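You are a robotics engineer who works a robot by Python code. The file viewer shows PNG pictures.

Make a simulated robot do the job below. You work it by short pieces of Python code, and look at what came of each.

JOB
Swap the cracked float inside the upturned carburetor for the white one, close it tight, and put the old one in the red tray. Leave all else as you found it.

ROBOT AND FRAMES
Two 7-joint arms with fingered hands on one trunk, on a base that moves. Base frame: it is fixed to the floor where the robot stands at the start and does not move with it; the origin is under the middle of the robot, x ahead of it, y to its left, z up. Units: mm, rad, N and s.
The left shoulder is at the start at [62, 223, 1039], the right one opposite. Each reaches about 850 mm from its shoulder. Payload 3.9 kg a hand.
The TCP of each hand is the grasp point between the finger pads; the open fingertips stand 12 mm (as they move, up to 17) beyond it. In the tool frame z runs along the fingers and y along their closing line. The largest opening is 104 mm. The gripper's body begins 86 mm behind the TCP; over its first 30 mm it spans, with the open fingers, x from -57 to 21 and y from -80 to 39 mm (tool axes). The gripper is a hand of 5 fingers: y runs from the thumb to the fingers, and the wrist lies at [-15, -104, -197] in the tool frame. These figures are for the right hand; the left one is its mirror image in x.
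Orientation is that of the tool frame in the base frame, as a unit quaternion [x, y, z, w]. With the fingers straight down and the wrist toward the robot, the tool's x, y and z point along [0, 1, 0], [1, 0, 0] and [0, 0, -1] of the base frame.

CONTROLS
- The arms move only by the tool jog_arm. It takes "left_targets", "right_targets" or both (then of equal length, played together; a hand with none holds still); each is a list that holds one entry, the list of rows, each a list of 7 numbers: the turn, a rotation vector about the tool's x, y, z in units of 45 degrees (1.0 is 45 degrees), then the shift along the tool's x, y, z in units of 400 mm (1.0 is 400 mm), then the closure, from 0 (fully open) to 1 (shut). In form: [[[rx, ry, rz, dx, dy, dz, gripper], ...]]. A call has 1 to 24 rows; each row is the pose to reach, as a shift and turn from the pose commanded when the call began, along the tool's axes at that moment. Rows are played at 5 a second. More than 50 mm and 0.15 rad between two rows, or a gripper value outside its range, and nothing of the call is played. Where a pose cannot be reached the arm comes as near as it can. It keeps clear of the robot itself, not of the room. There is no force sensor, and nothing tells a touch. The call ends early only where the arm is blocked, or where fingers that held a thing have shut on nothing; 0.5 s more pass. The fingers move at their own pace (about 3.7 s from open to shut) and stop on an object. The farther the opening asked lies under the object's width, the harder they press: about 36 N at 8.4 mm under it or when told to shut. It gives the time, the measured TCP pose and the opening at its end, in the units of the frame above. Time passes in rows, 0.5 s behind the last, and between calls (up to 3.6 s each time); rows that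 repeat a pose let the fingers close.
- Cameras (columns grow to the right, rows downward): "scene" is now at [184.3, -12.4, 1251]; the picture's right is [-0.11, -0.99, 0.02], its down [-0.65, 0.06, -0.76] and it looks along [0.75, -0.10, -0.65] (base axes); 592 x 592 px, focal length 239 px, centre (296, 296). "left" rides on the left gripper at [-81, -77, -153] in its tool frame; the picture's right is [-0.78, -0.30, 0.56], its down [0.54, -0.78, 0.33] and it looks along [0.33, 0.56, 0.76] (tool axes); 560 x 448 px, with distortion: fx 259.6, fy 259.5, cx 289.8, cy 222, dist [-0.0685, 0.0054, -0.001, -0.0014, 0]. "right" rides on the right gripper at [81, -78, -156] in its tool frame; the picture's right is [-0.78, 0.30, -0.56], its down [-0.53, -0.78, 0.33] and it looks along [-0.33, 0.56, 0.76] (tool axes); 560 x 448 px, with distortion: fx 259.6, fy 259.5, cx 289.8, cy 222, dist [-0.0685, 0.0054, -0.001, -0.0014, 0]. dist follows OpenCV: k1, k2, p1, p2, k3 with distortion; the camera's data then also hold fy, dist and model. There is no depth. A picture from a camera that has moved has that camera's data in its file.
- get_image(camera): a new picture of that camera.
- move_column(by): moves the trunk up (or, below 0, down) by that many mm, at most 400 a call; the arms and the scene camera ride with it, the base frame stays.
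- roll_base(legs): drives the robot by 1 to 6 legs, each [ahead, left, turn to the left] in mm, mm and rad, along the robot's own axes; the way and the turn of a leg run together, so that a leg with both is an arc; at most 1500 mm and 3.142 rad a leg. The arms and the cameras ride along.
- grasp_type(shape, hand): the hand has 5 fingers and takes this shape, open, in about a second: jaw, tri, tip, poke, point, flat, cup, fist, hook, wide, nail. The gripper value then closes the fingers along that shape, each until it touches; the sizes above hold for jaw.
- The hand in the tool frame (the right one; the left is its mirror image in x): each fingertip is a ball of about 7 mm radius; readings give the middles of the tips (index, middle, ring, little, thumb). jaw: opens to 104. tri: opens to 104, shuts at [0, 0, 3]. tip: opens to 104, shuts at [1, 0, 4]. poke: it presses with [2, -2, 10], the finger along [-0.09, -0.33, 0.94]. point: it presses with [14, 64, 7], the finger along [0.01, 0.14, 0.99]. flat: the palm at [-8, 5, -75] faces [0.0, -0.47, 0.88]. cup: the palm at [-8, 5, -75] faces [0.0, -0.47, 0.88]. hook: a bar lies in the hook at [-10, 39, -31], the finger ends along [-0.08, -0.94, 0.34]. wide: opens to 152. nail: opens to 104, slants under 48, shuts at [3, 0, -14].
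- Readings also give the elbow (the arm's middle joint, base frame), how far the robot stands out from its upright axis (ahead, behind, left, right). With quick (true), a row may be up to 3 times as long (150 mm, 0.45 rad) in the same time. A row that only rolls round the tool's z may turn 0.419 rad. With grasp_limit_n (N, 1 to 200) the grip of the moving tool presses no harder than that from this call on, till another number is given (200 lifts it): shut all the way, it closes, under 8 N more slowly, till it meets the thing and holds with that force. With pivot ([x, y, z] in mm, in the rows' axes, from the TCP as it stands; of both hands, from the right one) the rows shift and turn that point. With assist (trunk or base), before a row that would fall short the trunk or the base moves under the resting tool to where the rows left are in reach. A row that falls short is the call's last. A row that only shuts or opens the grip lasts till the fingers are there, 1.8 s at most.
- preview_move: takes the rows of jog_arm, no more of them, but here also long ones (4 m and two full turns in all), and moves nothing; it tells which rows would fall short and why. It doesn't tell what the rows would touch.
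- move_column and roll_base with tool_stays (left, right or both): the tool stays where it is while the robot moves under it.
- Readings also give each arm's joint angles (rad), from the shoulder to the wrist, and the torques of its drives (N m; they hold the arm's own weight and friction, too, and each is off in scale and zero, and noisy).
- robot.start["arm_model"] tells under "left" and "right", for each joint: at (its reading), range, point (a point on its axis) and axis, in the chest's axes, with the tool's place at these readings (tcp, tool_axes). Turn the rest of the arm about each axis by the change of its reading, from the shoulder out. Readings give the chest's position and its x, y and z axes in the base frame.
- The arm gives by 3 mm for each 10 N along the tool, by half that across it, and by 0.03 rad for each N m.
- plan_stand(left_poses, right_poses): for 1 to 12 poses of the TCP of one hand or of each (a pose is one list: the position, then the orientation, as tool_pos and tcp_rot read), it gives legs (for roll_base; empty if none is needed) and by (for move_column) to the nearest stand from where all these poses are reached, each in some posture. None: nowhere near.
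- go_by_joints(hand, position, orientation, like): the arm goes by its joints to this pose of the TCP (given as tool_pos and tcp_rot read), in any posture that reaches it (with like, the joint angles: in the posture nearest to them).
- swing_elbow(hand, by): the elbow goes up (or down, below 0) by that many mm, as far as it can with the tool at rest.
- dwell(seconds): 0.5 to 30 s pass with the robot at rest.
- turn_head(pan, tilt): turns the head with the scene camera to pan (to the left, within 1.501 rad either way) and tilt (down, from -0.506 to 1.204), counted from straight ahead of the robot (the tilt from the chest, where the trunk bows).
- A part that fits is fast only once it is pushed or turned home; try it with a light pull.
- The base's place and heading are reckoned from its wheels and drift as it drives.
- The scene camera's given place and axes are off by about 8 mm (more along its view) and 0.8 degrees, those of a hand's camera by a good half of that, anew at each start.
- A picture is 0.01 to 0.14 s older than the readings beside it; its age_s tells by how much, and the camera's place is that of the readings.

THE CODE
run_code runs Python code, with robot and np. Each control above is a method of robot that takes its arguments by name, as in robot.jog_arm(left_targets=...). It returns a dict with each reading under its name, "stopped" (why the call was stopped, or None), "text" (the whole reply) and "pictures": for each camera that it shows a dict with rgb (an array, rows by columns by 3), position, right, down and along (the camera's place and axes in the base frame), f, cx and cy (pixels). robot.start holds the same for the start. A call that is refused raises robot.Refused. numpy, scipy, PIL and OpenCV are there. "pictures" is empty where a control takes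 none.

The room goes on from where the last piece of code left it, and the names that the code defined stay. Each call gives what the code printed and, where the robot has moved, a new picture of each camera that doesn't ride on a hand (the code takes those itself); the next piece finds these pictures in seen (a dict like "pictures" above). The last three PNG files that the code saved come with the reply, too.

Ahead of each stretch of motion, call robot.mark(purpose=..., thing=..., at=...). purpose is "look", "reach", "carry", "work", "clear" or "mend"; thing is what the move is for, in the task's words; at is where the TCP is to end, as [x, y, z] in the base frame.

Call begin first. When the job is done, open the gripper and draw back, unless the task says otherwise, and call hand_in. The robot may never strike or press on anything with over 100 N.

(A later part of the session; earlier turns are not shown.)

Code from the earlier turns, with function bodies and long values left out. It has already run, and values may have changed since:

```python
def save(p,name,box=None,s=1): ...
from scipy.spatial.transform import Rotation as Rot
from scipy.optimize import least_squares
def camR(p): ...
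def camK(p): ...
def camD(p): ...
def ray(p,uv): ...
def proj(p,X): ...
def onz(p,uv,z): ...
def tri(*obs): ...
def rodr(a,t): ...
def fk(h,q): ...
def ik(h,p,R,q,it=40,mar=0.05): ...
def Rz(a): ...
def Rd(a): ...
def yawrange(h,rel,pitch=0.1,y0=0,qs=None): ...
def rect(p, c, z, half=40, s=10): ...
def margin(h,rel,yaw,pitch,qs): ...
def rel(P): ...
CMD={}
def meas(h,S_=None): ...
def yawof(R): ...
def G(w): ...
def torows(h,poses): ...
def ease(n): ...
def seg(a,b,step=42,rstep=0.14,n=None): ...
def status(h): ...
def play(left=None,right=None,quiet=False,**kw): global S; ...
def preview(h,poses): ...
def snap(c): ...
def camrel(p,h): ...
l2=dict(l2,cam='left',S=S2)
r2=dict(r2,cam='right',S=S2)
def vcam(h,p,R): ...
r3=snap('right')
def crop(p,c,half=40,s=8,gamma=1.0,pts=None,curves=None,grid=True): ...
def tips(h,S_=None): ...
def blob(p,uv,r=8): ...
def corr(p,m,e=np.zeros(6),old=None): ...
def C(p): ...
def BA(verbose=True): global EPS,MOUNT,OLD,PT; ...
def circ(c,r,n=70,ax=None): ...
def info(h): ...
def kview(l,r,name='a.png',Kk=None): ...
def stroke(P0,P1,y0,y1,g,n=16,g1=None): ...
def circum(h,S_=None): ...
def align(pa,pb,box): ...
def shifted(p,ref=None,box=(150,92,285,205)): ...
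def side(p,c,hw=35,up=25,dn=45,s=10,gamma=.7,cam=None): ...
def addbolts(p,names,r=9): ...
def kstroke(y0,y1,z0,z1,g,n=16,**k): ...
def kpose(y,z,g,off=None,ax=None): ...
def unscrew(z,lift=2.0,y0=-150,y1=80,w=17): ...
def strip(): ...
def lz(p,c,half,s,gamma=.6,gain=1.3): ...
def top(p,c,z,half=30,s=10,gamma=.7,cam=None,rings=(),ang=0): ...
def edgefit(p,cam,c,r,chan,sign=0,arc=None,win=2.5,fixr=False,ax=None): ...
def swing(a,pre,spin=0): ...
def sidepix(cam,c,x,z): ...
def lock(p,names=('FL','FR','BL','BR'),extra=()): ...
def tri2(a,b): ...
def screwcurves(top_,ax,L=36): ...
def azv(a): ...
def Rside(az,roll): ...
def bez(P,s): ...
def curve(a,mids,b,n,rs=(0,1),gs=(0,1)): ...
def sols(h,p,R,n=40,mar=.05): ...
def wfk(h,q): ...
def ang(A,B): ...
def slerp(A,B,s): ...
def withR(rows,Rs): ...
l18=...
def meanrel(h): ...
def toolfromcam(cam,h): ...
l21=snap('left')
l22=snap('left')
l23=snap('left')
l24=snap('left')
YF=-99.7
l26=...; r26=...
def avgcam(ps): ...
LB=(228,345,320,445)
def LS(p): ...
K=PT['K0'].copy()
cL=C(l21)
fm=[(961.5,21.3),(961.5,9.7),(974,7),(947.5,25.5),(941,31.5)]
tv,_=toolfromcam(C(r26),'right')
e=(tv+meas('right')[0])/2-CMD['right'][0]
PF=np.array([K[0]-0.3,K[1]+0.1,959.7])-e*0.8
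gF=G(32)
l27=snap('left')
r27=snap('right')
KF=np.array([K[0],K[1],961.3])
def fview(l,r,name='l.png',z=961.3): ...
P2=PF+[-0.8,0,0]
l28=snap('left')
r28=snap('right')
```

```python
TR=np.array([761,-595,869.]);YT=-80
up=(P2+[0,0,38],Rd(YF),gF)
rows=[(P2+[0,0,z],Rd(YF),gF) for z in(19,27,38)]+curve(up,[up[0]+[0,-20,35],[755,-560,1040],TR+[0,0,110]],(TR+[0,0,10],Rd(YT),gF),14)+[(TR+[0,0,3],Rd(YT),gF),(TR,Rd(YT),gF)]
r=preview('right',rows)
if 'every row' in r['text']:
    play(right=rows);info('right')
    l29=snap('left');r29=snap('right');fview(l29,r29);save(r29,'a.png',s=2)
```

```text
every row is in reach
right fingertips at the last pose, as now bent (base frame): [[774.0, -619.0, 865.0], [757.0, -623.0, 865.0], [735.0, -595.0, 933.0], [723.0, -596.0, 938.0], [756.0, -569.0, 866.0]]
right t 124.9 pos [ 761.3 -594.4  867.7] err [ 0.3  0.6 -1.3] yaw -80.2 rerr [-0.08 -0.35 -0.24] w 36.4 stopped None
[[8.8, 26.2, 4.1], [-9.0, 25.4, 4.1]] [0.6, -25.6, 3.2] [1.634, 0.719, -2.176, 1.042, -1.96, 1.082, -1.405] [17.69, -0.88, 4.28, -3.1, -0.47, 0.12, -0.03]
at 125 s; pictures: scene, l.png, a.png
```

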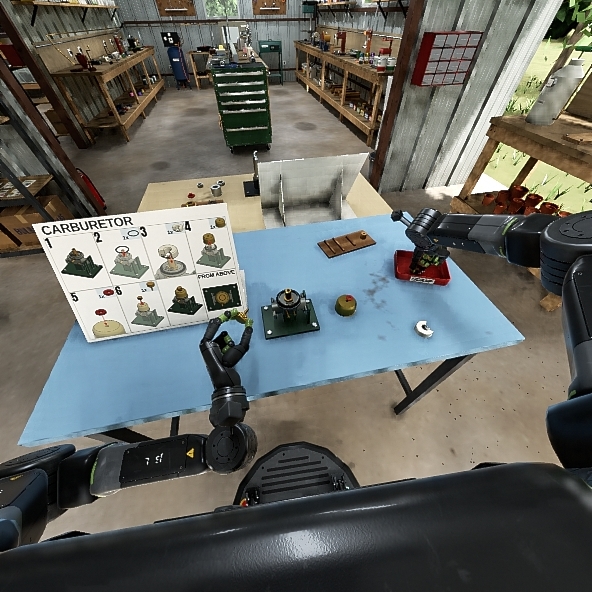

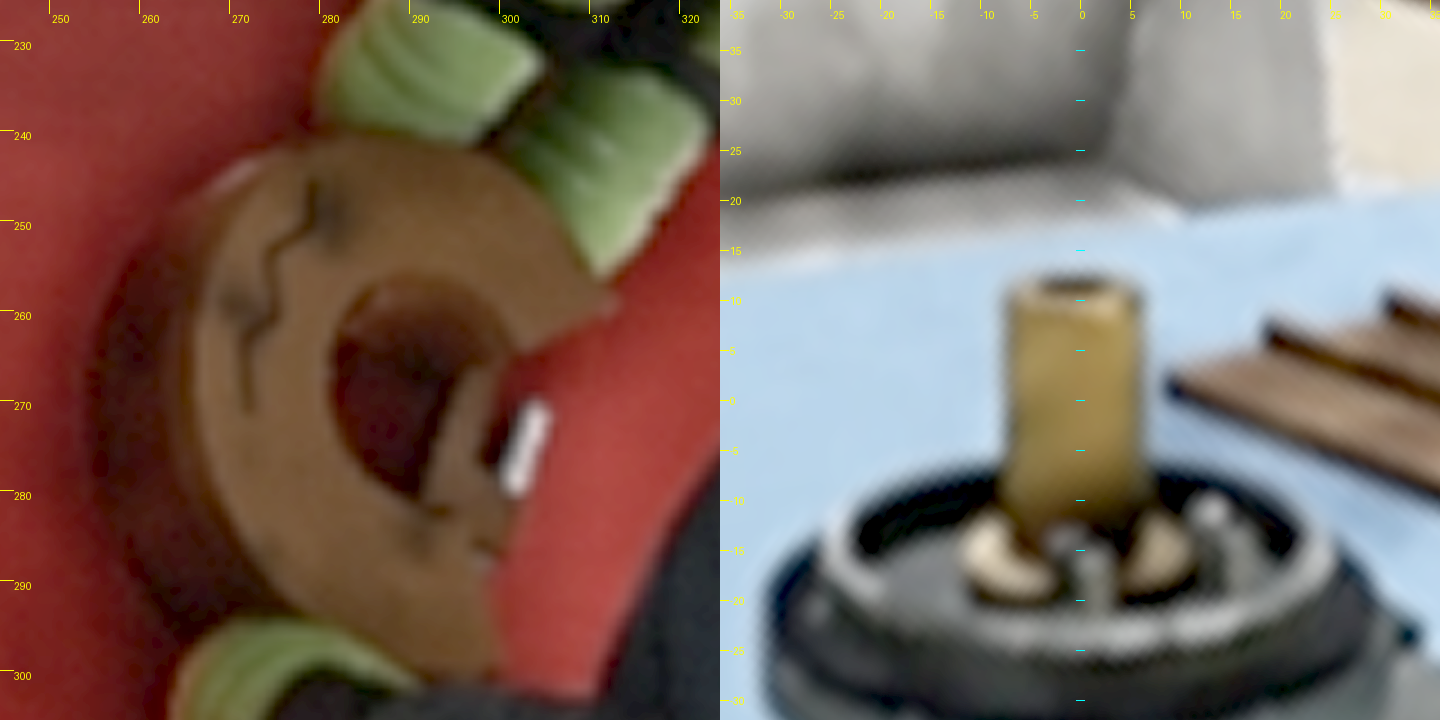

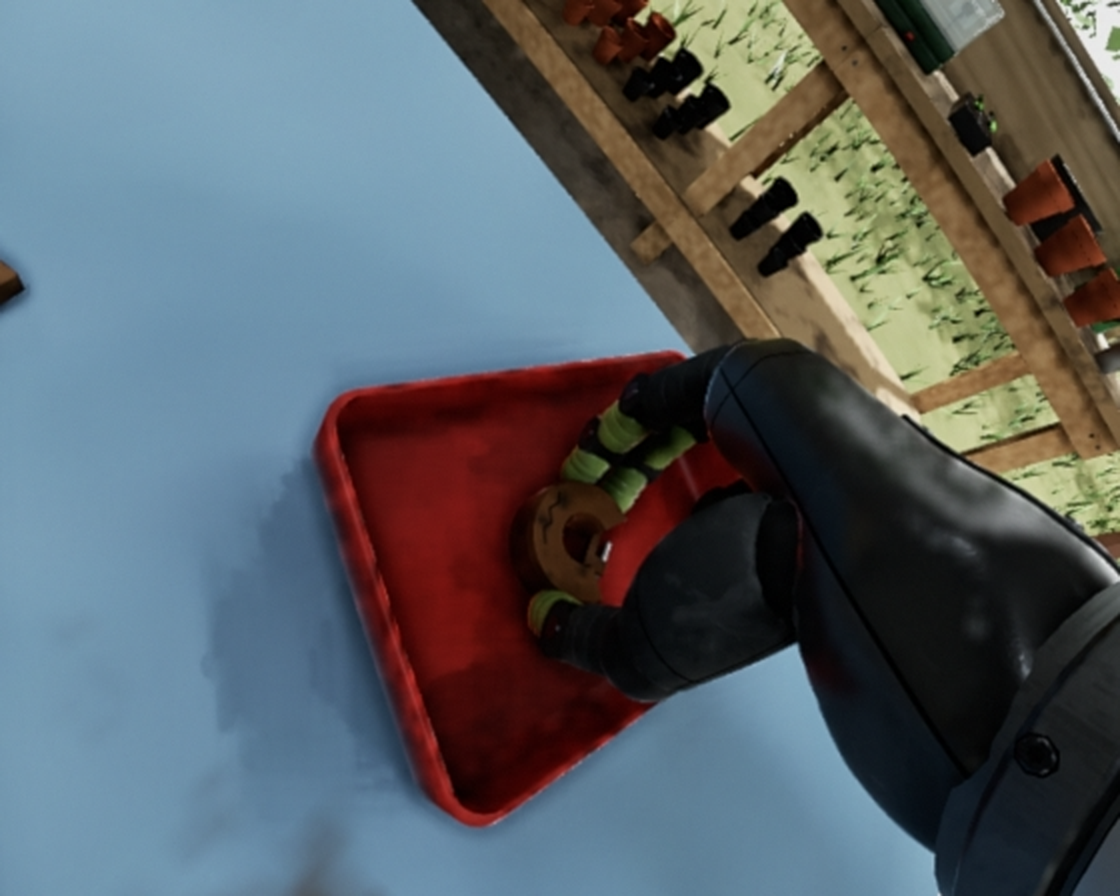

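```python
a=onz(C(r2),(199+(1222-672)/21-.5,342+200/21-.5),866.3);b=onz(C(r2),(199+(1097-672)/21-.5,342+535/21-.5),866.3)
cw,rw,e=edgefit(r2,C(r2),[568,-455,866.3],21.3,[1,0,0],-1,arc=[(-45,200)])
print(a,b,np.degrees(np.arctan2(*(a-b)[1::-1])),cw,rw)
YW=-10.;HW=np.array([568,-454.5,892.])
op=(TR,Rd(YT),G(54));lift=(TR+[0,0,32],Rd(YT),G(56))
go=[(TR+[0,0,14],Rd(YT),G(56)),lift]+curve(lift,[lift[0]+[-20,15,30],HW+[15,-10,50]],(HW,Rd(YW),G(56)),10)
r=preview('right',[op]+go+[(HW-[0,0,28],Rd(YW),.5)])
if 'every row' in r['text']:
    robot.mark(purpose='clear',thing='cracked float',at=[761,-595,901])
    play(right=[op]*2)
    robot.mark(purpose='reach',thing='white float',at=[568,-455,865])
    play(right=go);info('right')
    r30=snap('right');save(r30,'a.png',s=2)
    save(np.hstack([top(r30,HW,866.3,30,12,1,rings=[(0,0,21.3),(0,0,9.7)]),top(r26,K,961.3,30,12,.55,rings=[(0,0,21.3),(0,0,9.7)])]),'l.png')
```

```text
[ 582.737 -473.271  866.3  ] [ 550.094 -466.534  866.3  ] -11.661662138163832 [ 567.009 -456.016  866.3  ] 21.876470914809943
every row is in reach
right fingertips at the last pose, as now bent (base frame): [[595.0, -450.0, 859.0], [592.0, -467.0, 859.0], [559.0, -478.0, 928.0], [556.0, -490.0, 933.0], [542.0, -449.0, 860.0]]
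right t 126.5 pos [ 761.5 -595.4  867.8] err [ 0.5 -0.4 -1.2] yaw -80.1 rerr [ 0.03 -0.34 -0.13] w 53.5 stopped None
right t 130.0 pos [ 568.4 -455.8  889.3] err [ 0.4 -1.3 -2.7] yaw -10.1 rerr [ 0.29 -0.35 -0.14] w 55.3 stopped None
[[9.8, 34.4, 3.2], [-8.7, 34.6, 4.3]] [-0.5, -36.1, 3.8] [1.817, 1.583, -2.196, 2.14, -2.279, 0.714, -2.328] [7.03, -2.51, 6.21, -0.27, -0.38, -0.44, -0.05]
at 130 s; pictures: scene, a.png, l.png
```

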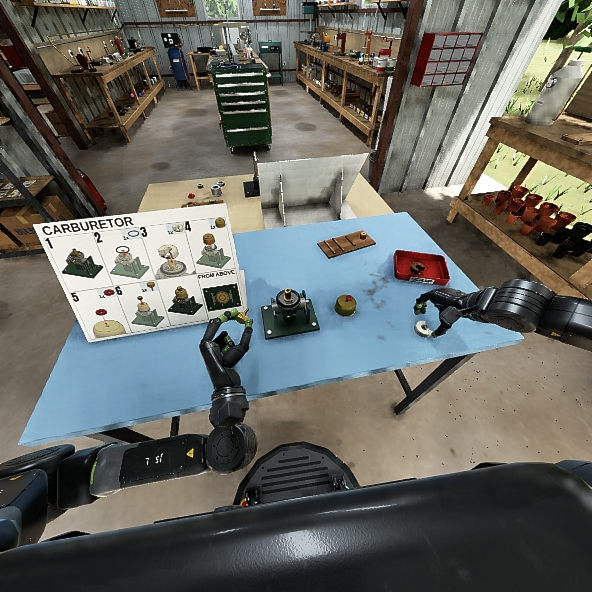

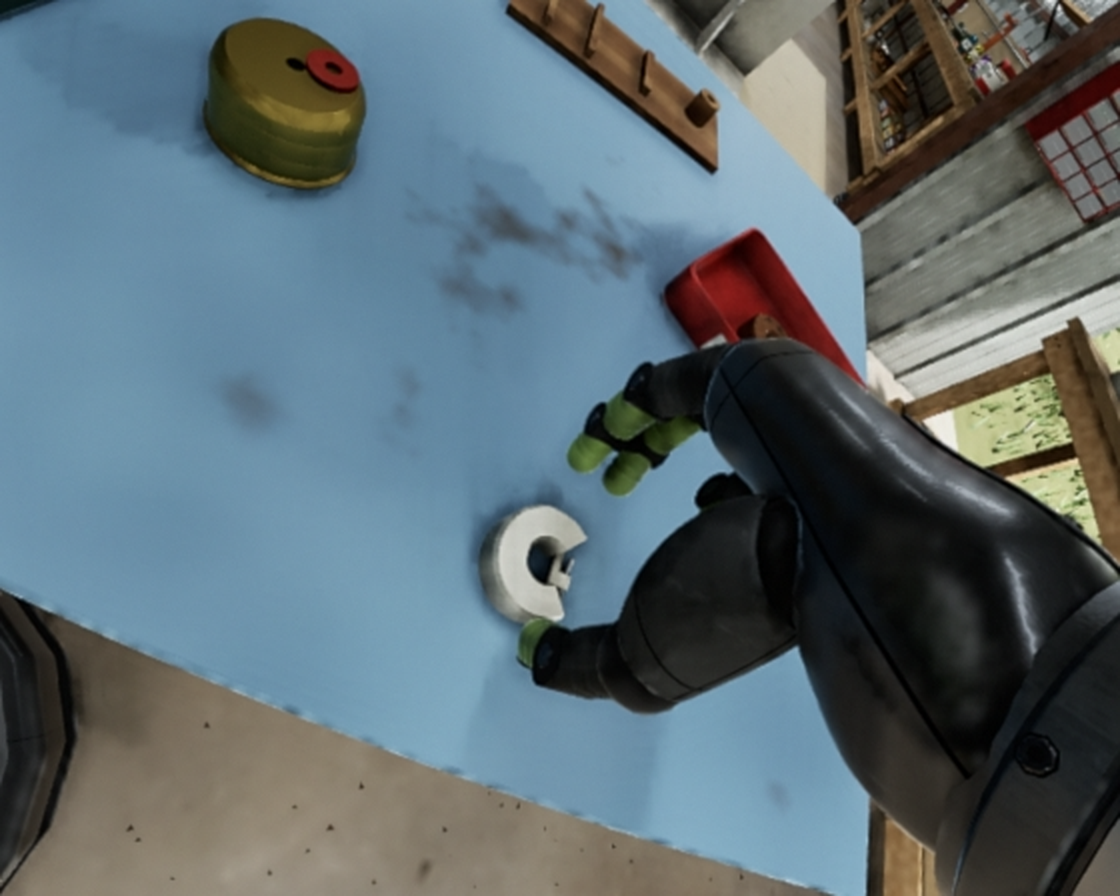

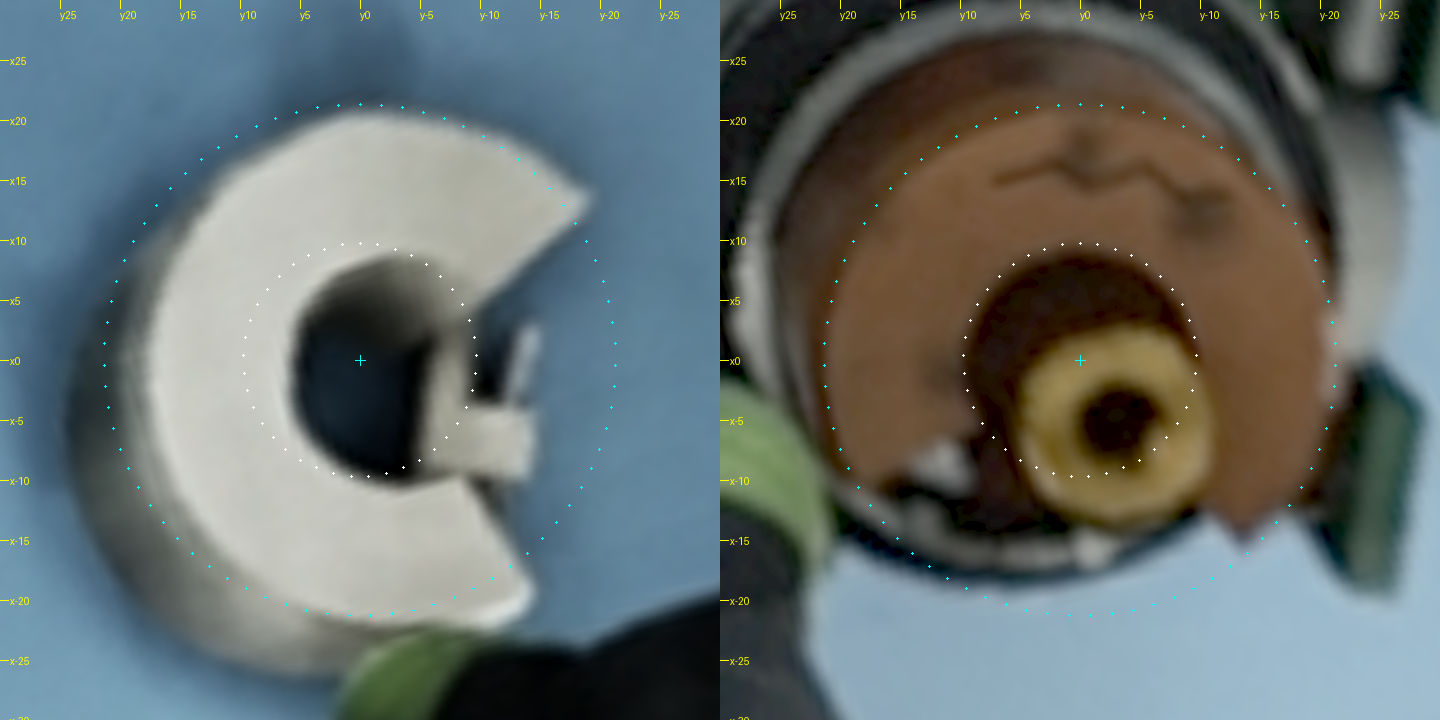

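```python
def toolcam(h):
    t,R,_=meanrel(h);m=MOUNT[h];t=t+R@m[:3];R=R@Rot.from_rotvec(m[3:]).as_matrix()
    return dict(l2,position=t,right=R[:,0],down=R[:,1],along=R[:,2])
def camat(h,p,R):
    c=toolcam(h);M=R@camR(c);return dict(c,position=p+R@c['position'],right=M[:,0],down=M[:,1],along=M[:,2])
tv,Rv=toolfromcam(C(r30),'right');tm,Rm_=meas('right');tb=(tv+tm)/2;Rb=slerp(Rv,Rm_,.5);print(tv,tm)
cam=camat('right',tb,Rb)
uv=proj(C(r30),[HW[0]-1.0,HW[1]-3.7,866.3])[0];cw=onz(cam,uv,866.3);print(cw,cw-tb)
YW=-8.2;PW=CMD['right'][0]+np.array([cw[0]-0.3,cw[1],864.3])-tb;PW[2]=min(PW[2],865.6);print(PW)
play(right=curve(CMD['right'],[PW+[0,0,15]],(PW,Rd(YW),G(53)),3)+[(PW,Rd(YW),gF)]*2);info('right');print(circum('right'))
r31=snap('right')
def intool(p,z=-1.5,g=.8):return top(p,(0,0),-z,30,12,g,cam=camat('right',np.zeros(3),Rd(0)),rings=[(0,0,21.3),(0,0,9.7)])
save(np.hstack([intool(r27,g=.55),intool(r31,g=1)]),'l.png')
```

```text
[ 569.243 -456.504  890.449] [ 568.4 -455.8  889.3]
[ 566.392 -457.538  866.3  ] [ -2.43   -1.386 -23.574]
[ 565.27  -455.886  865.6  ]
right t 132.4 pos [ 566.7 -455.9  865. ] err [ 1.4 -0.  -0.6] yaw -8.2 rerr [ 0.14 -0.33  0.01] w 33.9 stopped None
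[[8.3, 26.1, 4.0], [-9.0, 27.0, 4.1]] [1.1, -24.9, 2.9] [1.758, 1.555, -2.231, 2.103, -2.354, 0.625, -2.297] [7.27, -1.66, 5.7, 0.22, -0.33, -0.43, -0.08]
(array([-1.7,  1.5]), 26.5, array([ 568. , -457.7,  861.3]))
at 132 s; pictures: scene, l.png
```

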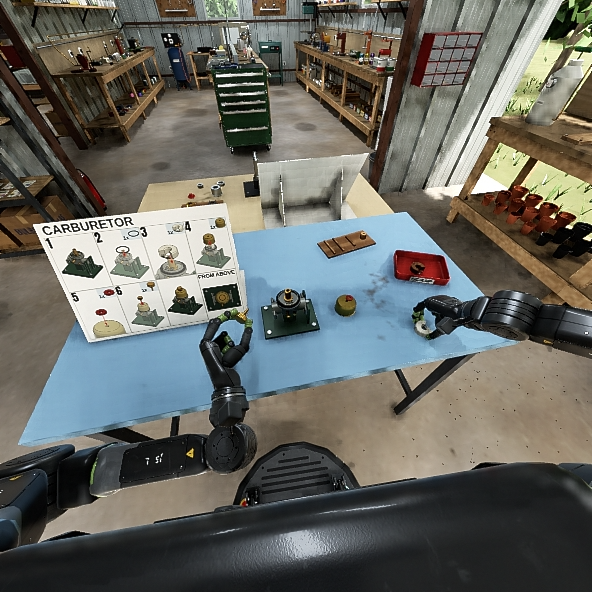

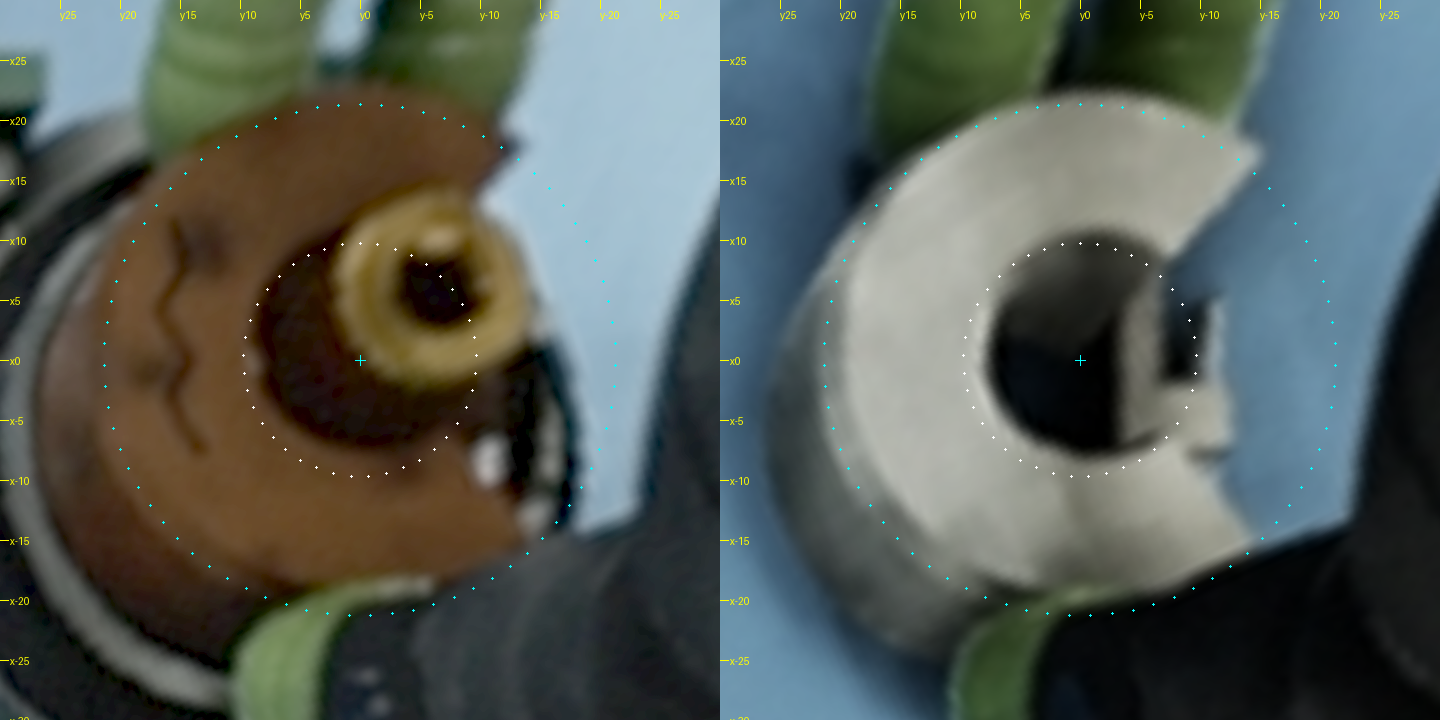

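```python
robot.mark(purpose='carry',thing='white float (into the carburetor)',at=[737,-133,960])
c=CMD['right'];P3=np.array([737.5,-133.3,993.])
rows=[(c[0]+[0,0,8],c[1],gF)];rows+=curve(rows[0],[c[0]+[0,0,170],P3+[-10,-30,75]],(P3+[0,0,9],Rd(YF),gF),15)+[(P3,Rd(YF),gF)]
r=preview('right',rows+[(P3-[0,0,35],Rd(YF),gF)])
if 'every row' in r['text']:
    play(right=rows);info('right')
    l32=snap('left');r32=snap('right');fview(l32,r32)
    save(np.hstack([intool(r28,g=.55),intool(r32,g=1)]),'a.png')
    for p in(r27,r28,r32):
        t,R=toolfromcam(lock(p,('BL','BR','FL')),'right');print(t,meas('right',p['S'])[0],yawof(R))
```

```text
every row is in reach
right fingertips at the last pose, as now bent (base frame): [[741.0, -160.0, 954.0], [723.0, -158.0, 954.0], [713.0, -122.0, 1020.0], [702.0, -120.0, 1025.0], [742.0, -108.0, 955.0]]
right t 137.0 pos [ 738.6 -132.3  992.9] err [ 1.1  1.  -0.1] yaw -99.5 rerr [ 0.34 -0.03  0.18] w 36.3 stopped None
[[8.3, 26.1, 4.0], [-8.6, 26.2, 3.7]] [0.8, -27.8, 2.9] [1.864, -0.021, -1.974, 1.351, -1.443, 1.843, -0.387] [17.93, 2.03, 4.48, -2.62, -0.22, 0.77, -0.05]
lock 3 [-0.8  0.1  0.9 -0.  -0.4 -0.3]
[ 737.405 -133.333  960.501] [ 738.5 -132.6  960.1] -99.73448200407428
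lock 3 [-0.3  0.4  0.4  0.2  0.2 -0.6]
[ 736.067 -133.101  973.156] [ 736.1 -133.   972.8] -99.78561434153659
lock 1 [ 1.4 -0.7]
[ 739.34  -131.07   993.364] [ 738.6 -132.3  992.9] -99.59785329271939
at 137 s; pictures: scene, l.png, a.png
```

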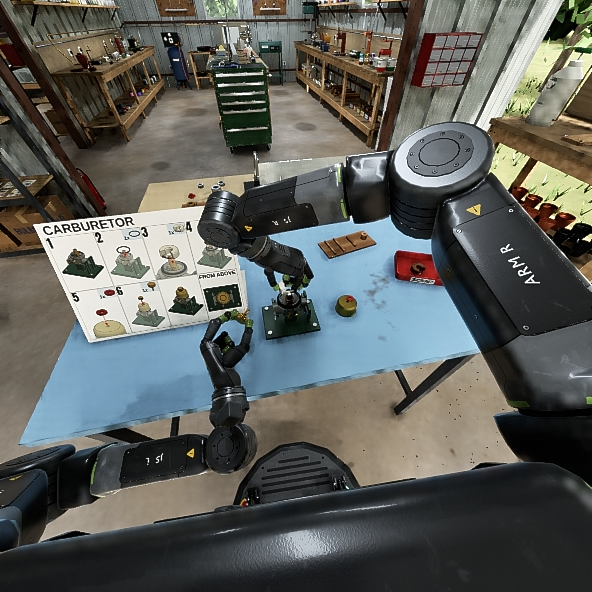

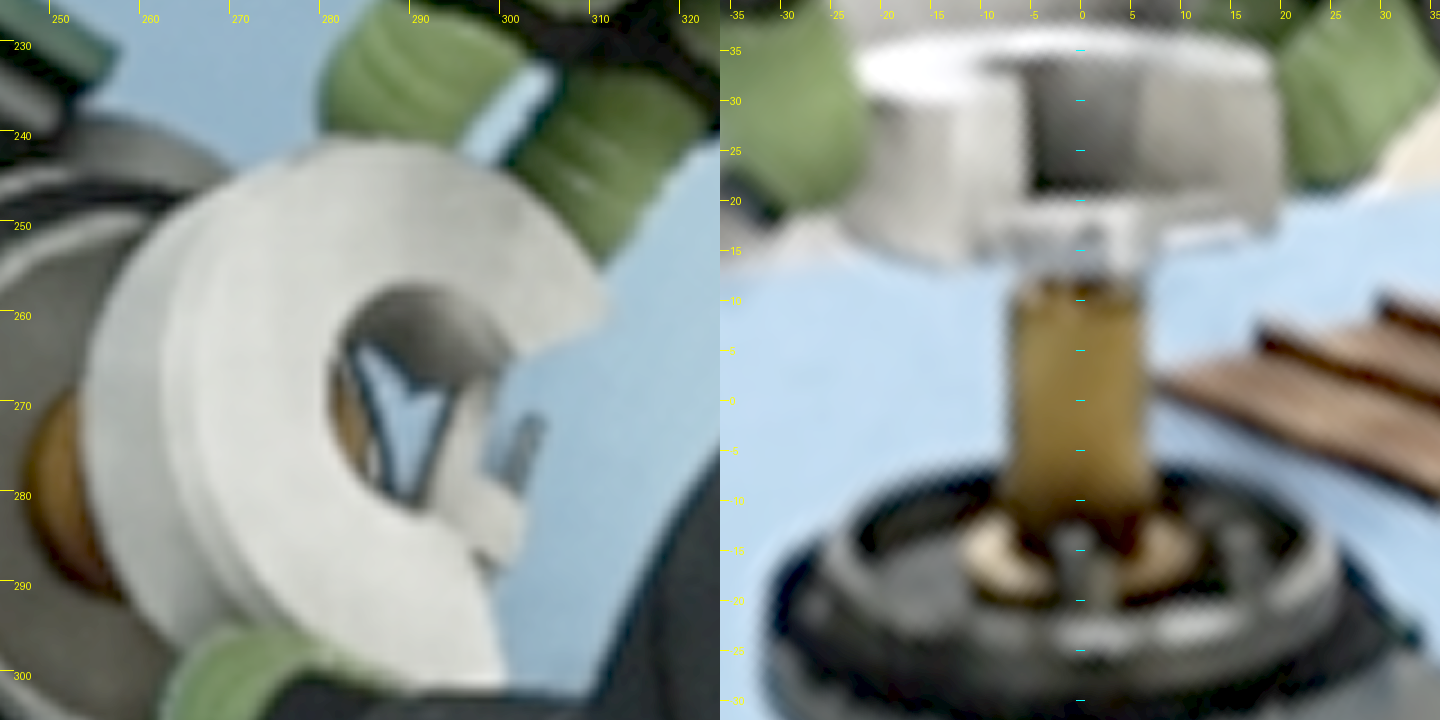

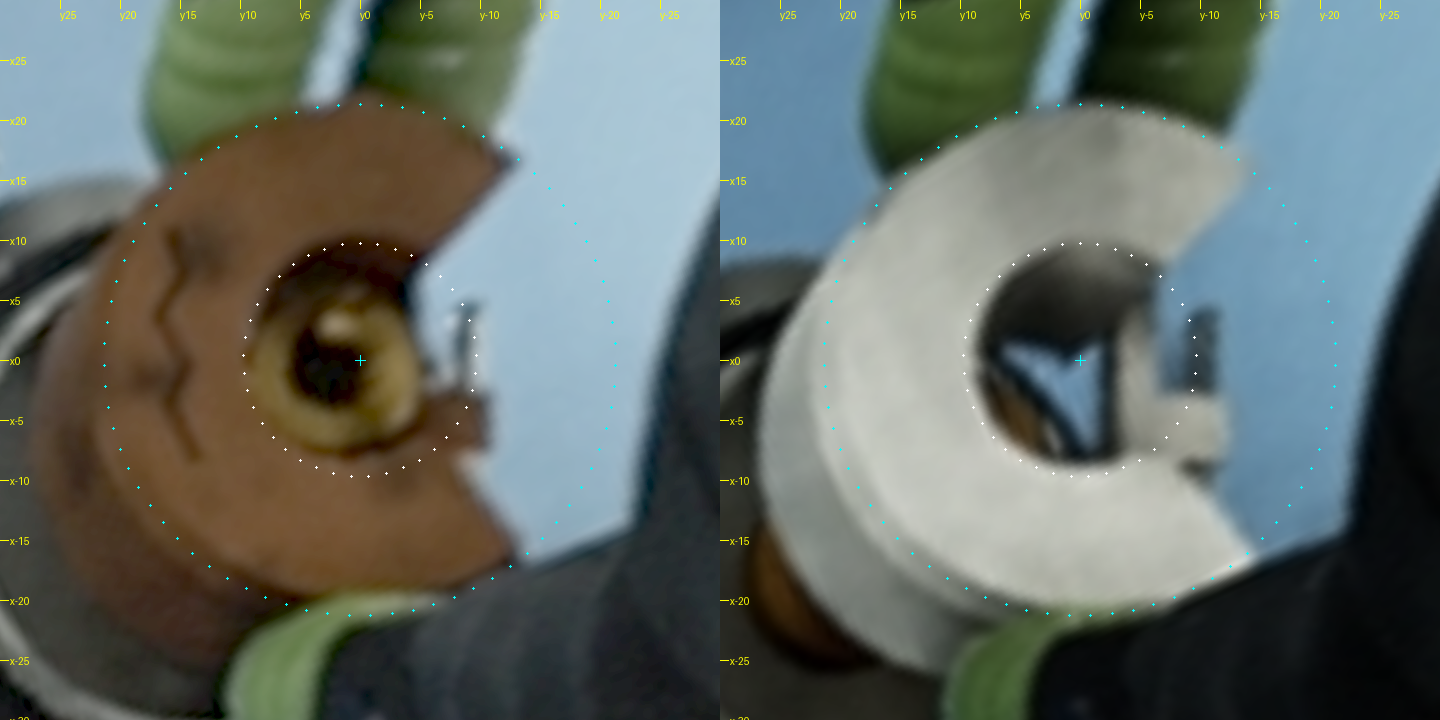

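```python
def lock(p,names=('FL','FR','BL','BR'),extra=(),tol=4.5,verbose=True):
    cam=C(p);ob=list(extra)
    for n in names:
        uv=proj(cam,PT[n])[0];b=blob(p,uv,10)
        if b is not None and np.linalg.norm(b-uv)<tol:ob.append((PT[n],b))
    h=p['cam'];tm,Rm_=meas(h,p['S']);tc=toolcam(h)
    def f(e):
        c=corr(cam,e);Rt=camR(c)@camR(tc).T;t=c['position']-Rt@tc['position']
        return np.concatenate([(proj(c,X)[0]-b)/.4 for X,b in ob]+[e/([.6]*3+[.003]*3),(t-tm)/.6,Rot.from_matrix(Rt@Rm_.T).as_rotvec()/.003])
    s=least_squares(f,np.zeros(6),x_scale=[1,1,1,.003,.003,.003])
    if verbose:print('lock',len(ob),s.fun[:-12].round(1))
    return corr(cam,s.x)
t,R=toolfromcam(lock(r32,('BL','BR','FL')),'right');fc=t+R@[-0.4,0.4,0];print(t,fc-K)
d=np.array([K[0]-0.2,K[1]])-fc[:2];d=np.clip(d,-1.6,1.6);print(d)
P4=np.array([P3[0]+d[0],P3[1]+d[1]*0.7,0])
play(right=[(P4+[0,0,z],Rd(YF),gF) for z in(991,987,981,975,970)]);info('right')
l33=snap('left');r33=snap('right');fview(l33,r33)
t,R=toolfromcam(lock(r33,('BL','BR','FL')),'right');fc=t+R@[-0.4,0.4,0];print(t,fc-K,yawof(R))
save(np.hstack([intool(r28,g=.55),intool(r33,g=.8)]),'a.png')
```

```text
lock 3 [ 0.4  0.7  0.1  0.1  0.4 -1.6]
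[ 738.813 -132.009  993.052] [ 1.526  1.37  -0.353]
[-1.6  -1.37]
right t 138.5 pos [ 737.1 -132.   971.5] err [1.2 2.3 1.5] yaw -99.5 rerr [ 0.33 -0.14  0.18] w 35.0 stopped None
[[8.3, 26.1, 4.0], [-7.4, 25.8, 4.1]] [1.3, -25.8, 2.8] [1.829, -0.019, -1.995, 1.365, -1.466, 1.813, -0.365] [16.17, 1.72, 4.41, -1.99, 0.25, 1.01, -0.2]
lock 3 [-0.1 -0.4 -0.   0.1  0.9 -1.2]
[ 736.158 -133.746  971.67 ] [ -1.13   -0.367 -21.738] -99.4544642534327
at 139 s; pictures: scene, l.png, a.png
```

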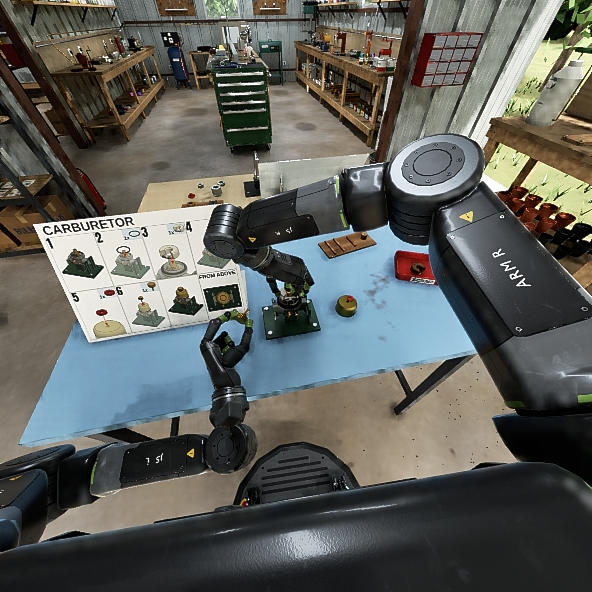

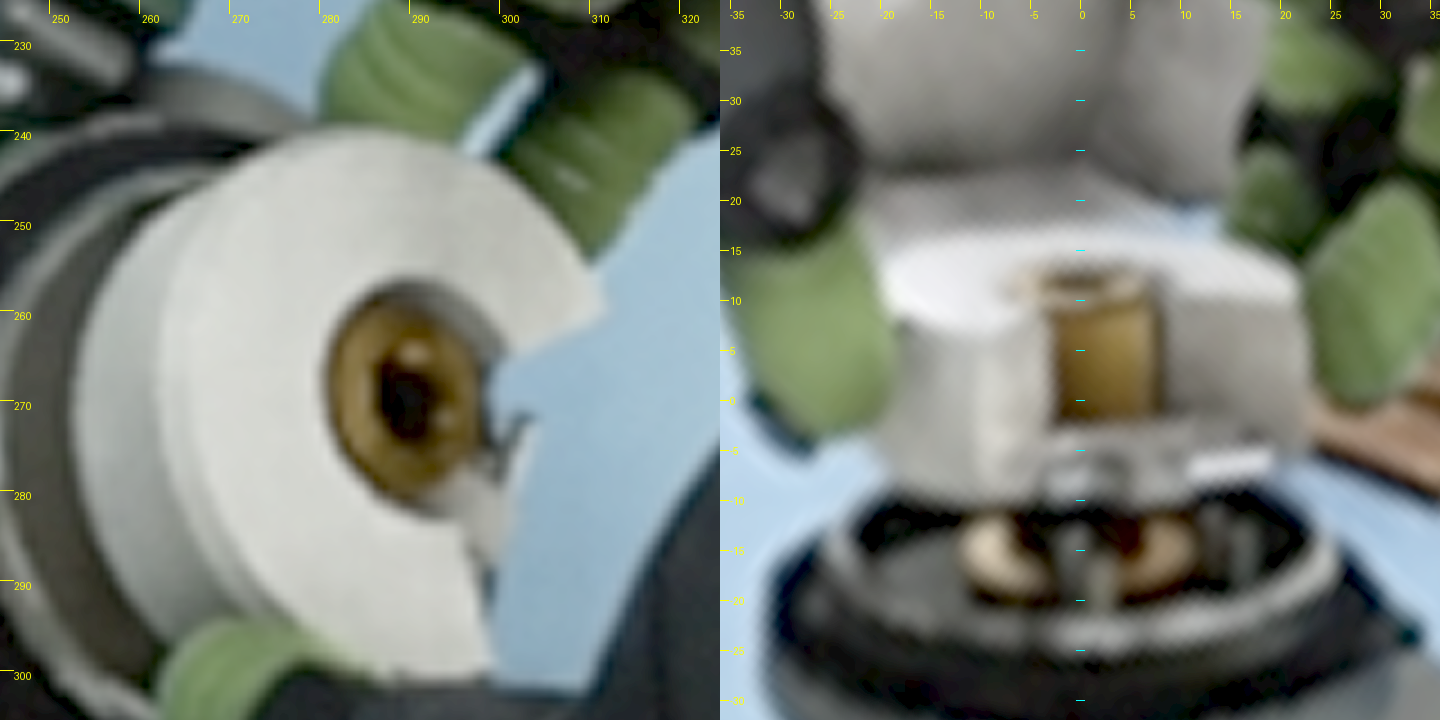

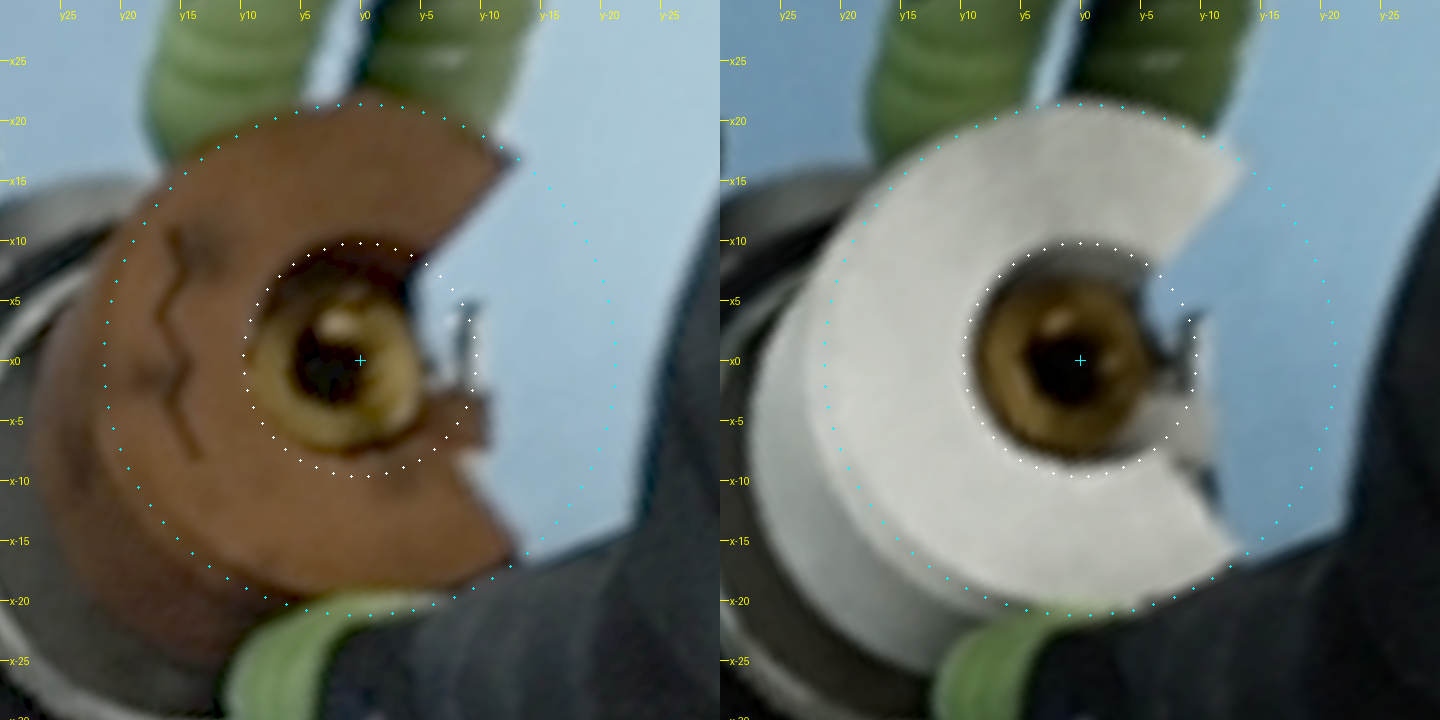

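```python
P5=P4+[0.6,0.3,0]
play(right=[(P5+[0,0,z],Rd(YF),gF) for z in(967,964,961.5,959.5,958.2)]);info('right')
l34=snap('left');r34=snap('right')
t,R=toolfromcam(lock(r34,('BL','BR','FL')),'right');print(t,yawof(R))
sv=lambda l,g=.6:side(LS(l),KF,hw=36,up=25,dn=32,s=10,gamma=g,cam=cL)
save(np.hstack([sv(l27),sv(l34)]),'l.png')
save(np.hstack([intool(r27,g=.55),intool(r34,g=.7)]),'a.png')
```

```text
right t 140.1 pos [ 737.4 -133.8  962.9] err [0.9 0.2 4.7] yaw -99.6 rerr [ 0.08 -0.47  0.06] w 36.5 stopped None
[[8.4, 25.7, 4.0], [-8.6, 25.1, 3.0]] [0.6, -27.5, 2.7] [1.812, -0.024, -2.004, 1.353, -1.48, 1.805, -0.363] [10.33, 0.22, 2.41, -0.75, 1.41, 0.17, -0.34]
lock 3 [-0.8  0.   0.7  0.7  0.5 -0.9]
[ 737.471 -134.347  963.383] -99.67062976426253
at 140 s; pictures: scene, l.png, a.png
```

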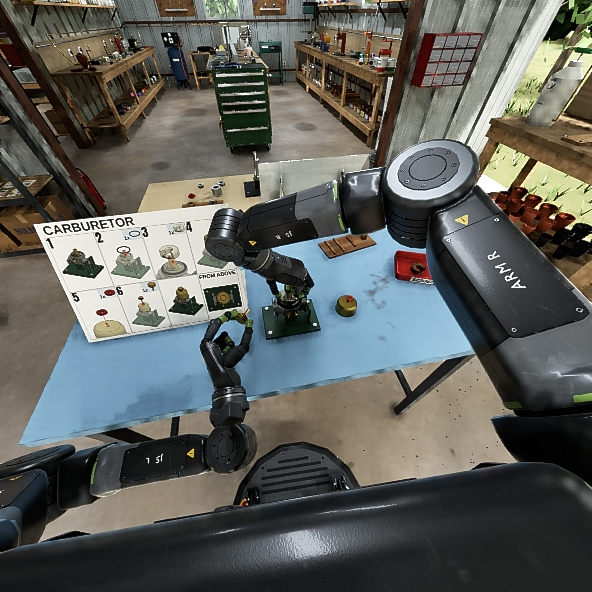

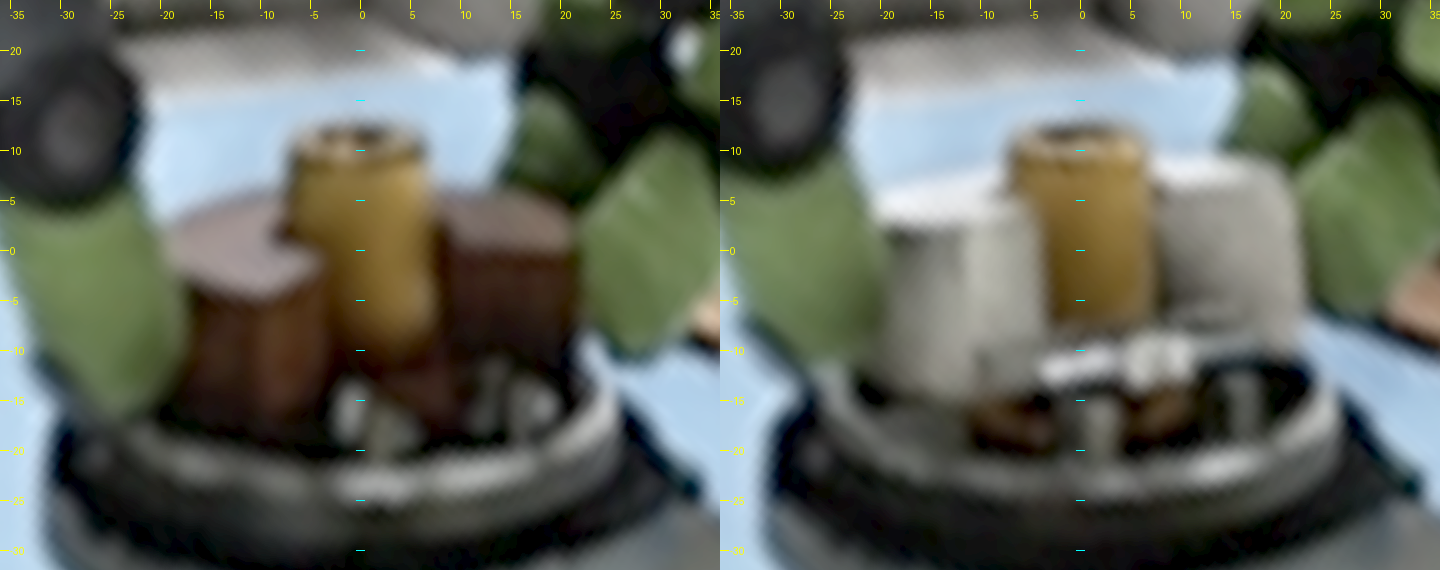

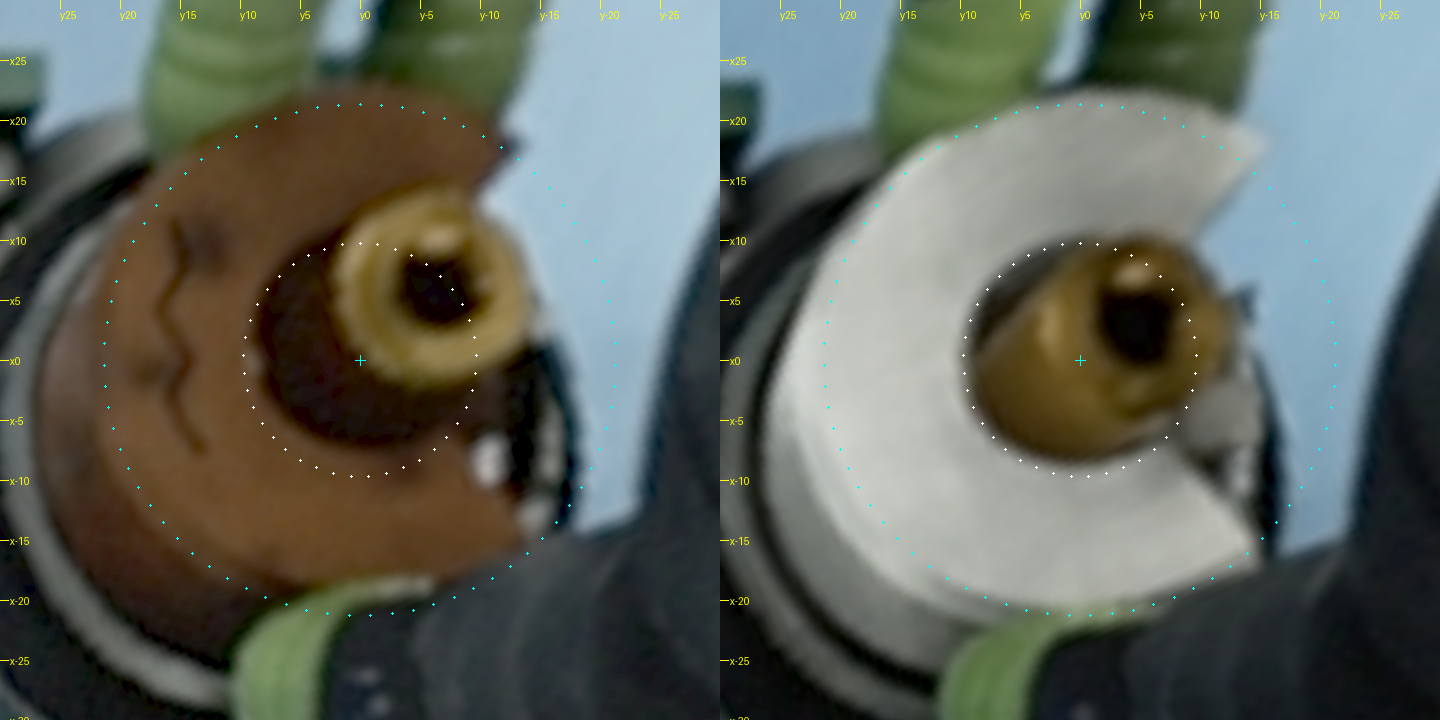

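```python
def sv2(l,g=.5,c=(8,-12)):
    d=KF-cL['position'];e=np.cross(d,[0,0,1]);e/=np.linalg.norm(e)
    im=side(LS(l),KF,hw=26,up=3,dn=25,s=16,gamma=g,cam=cL);return im[:,16*16:]
save(np.vstack([np.hstack([sv2(l24),sv2(l26),sv2(l29)]),np.hstack([sv2(l28),sv2(l33,.9),sv2(l34,.7)])]),'l.png')
save(np.vstack([np.hstack([crop(r27,(300,280),22,12,.5),crop(r28,(300,280),22,12,.6)]),np.hstack([crop(r33,(300,280),22,12,.8),crop(r34,(300,280),22,12,.6)])]),'a.png')
```

```text
at 140 s; pictures: l.png, a.png
```

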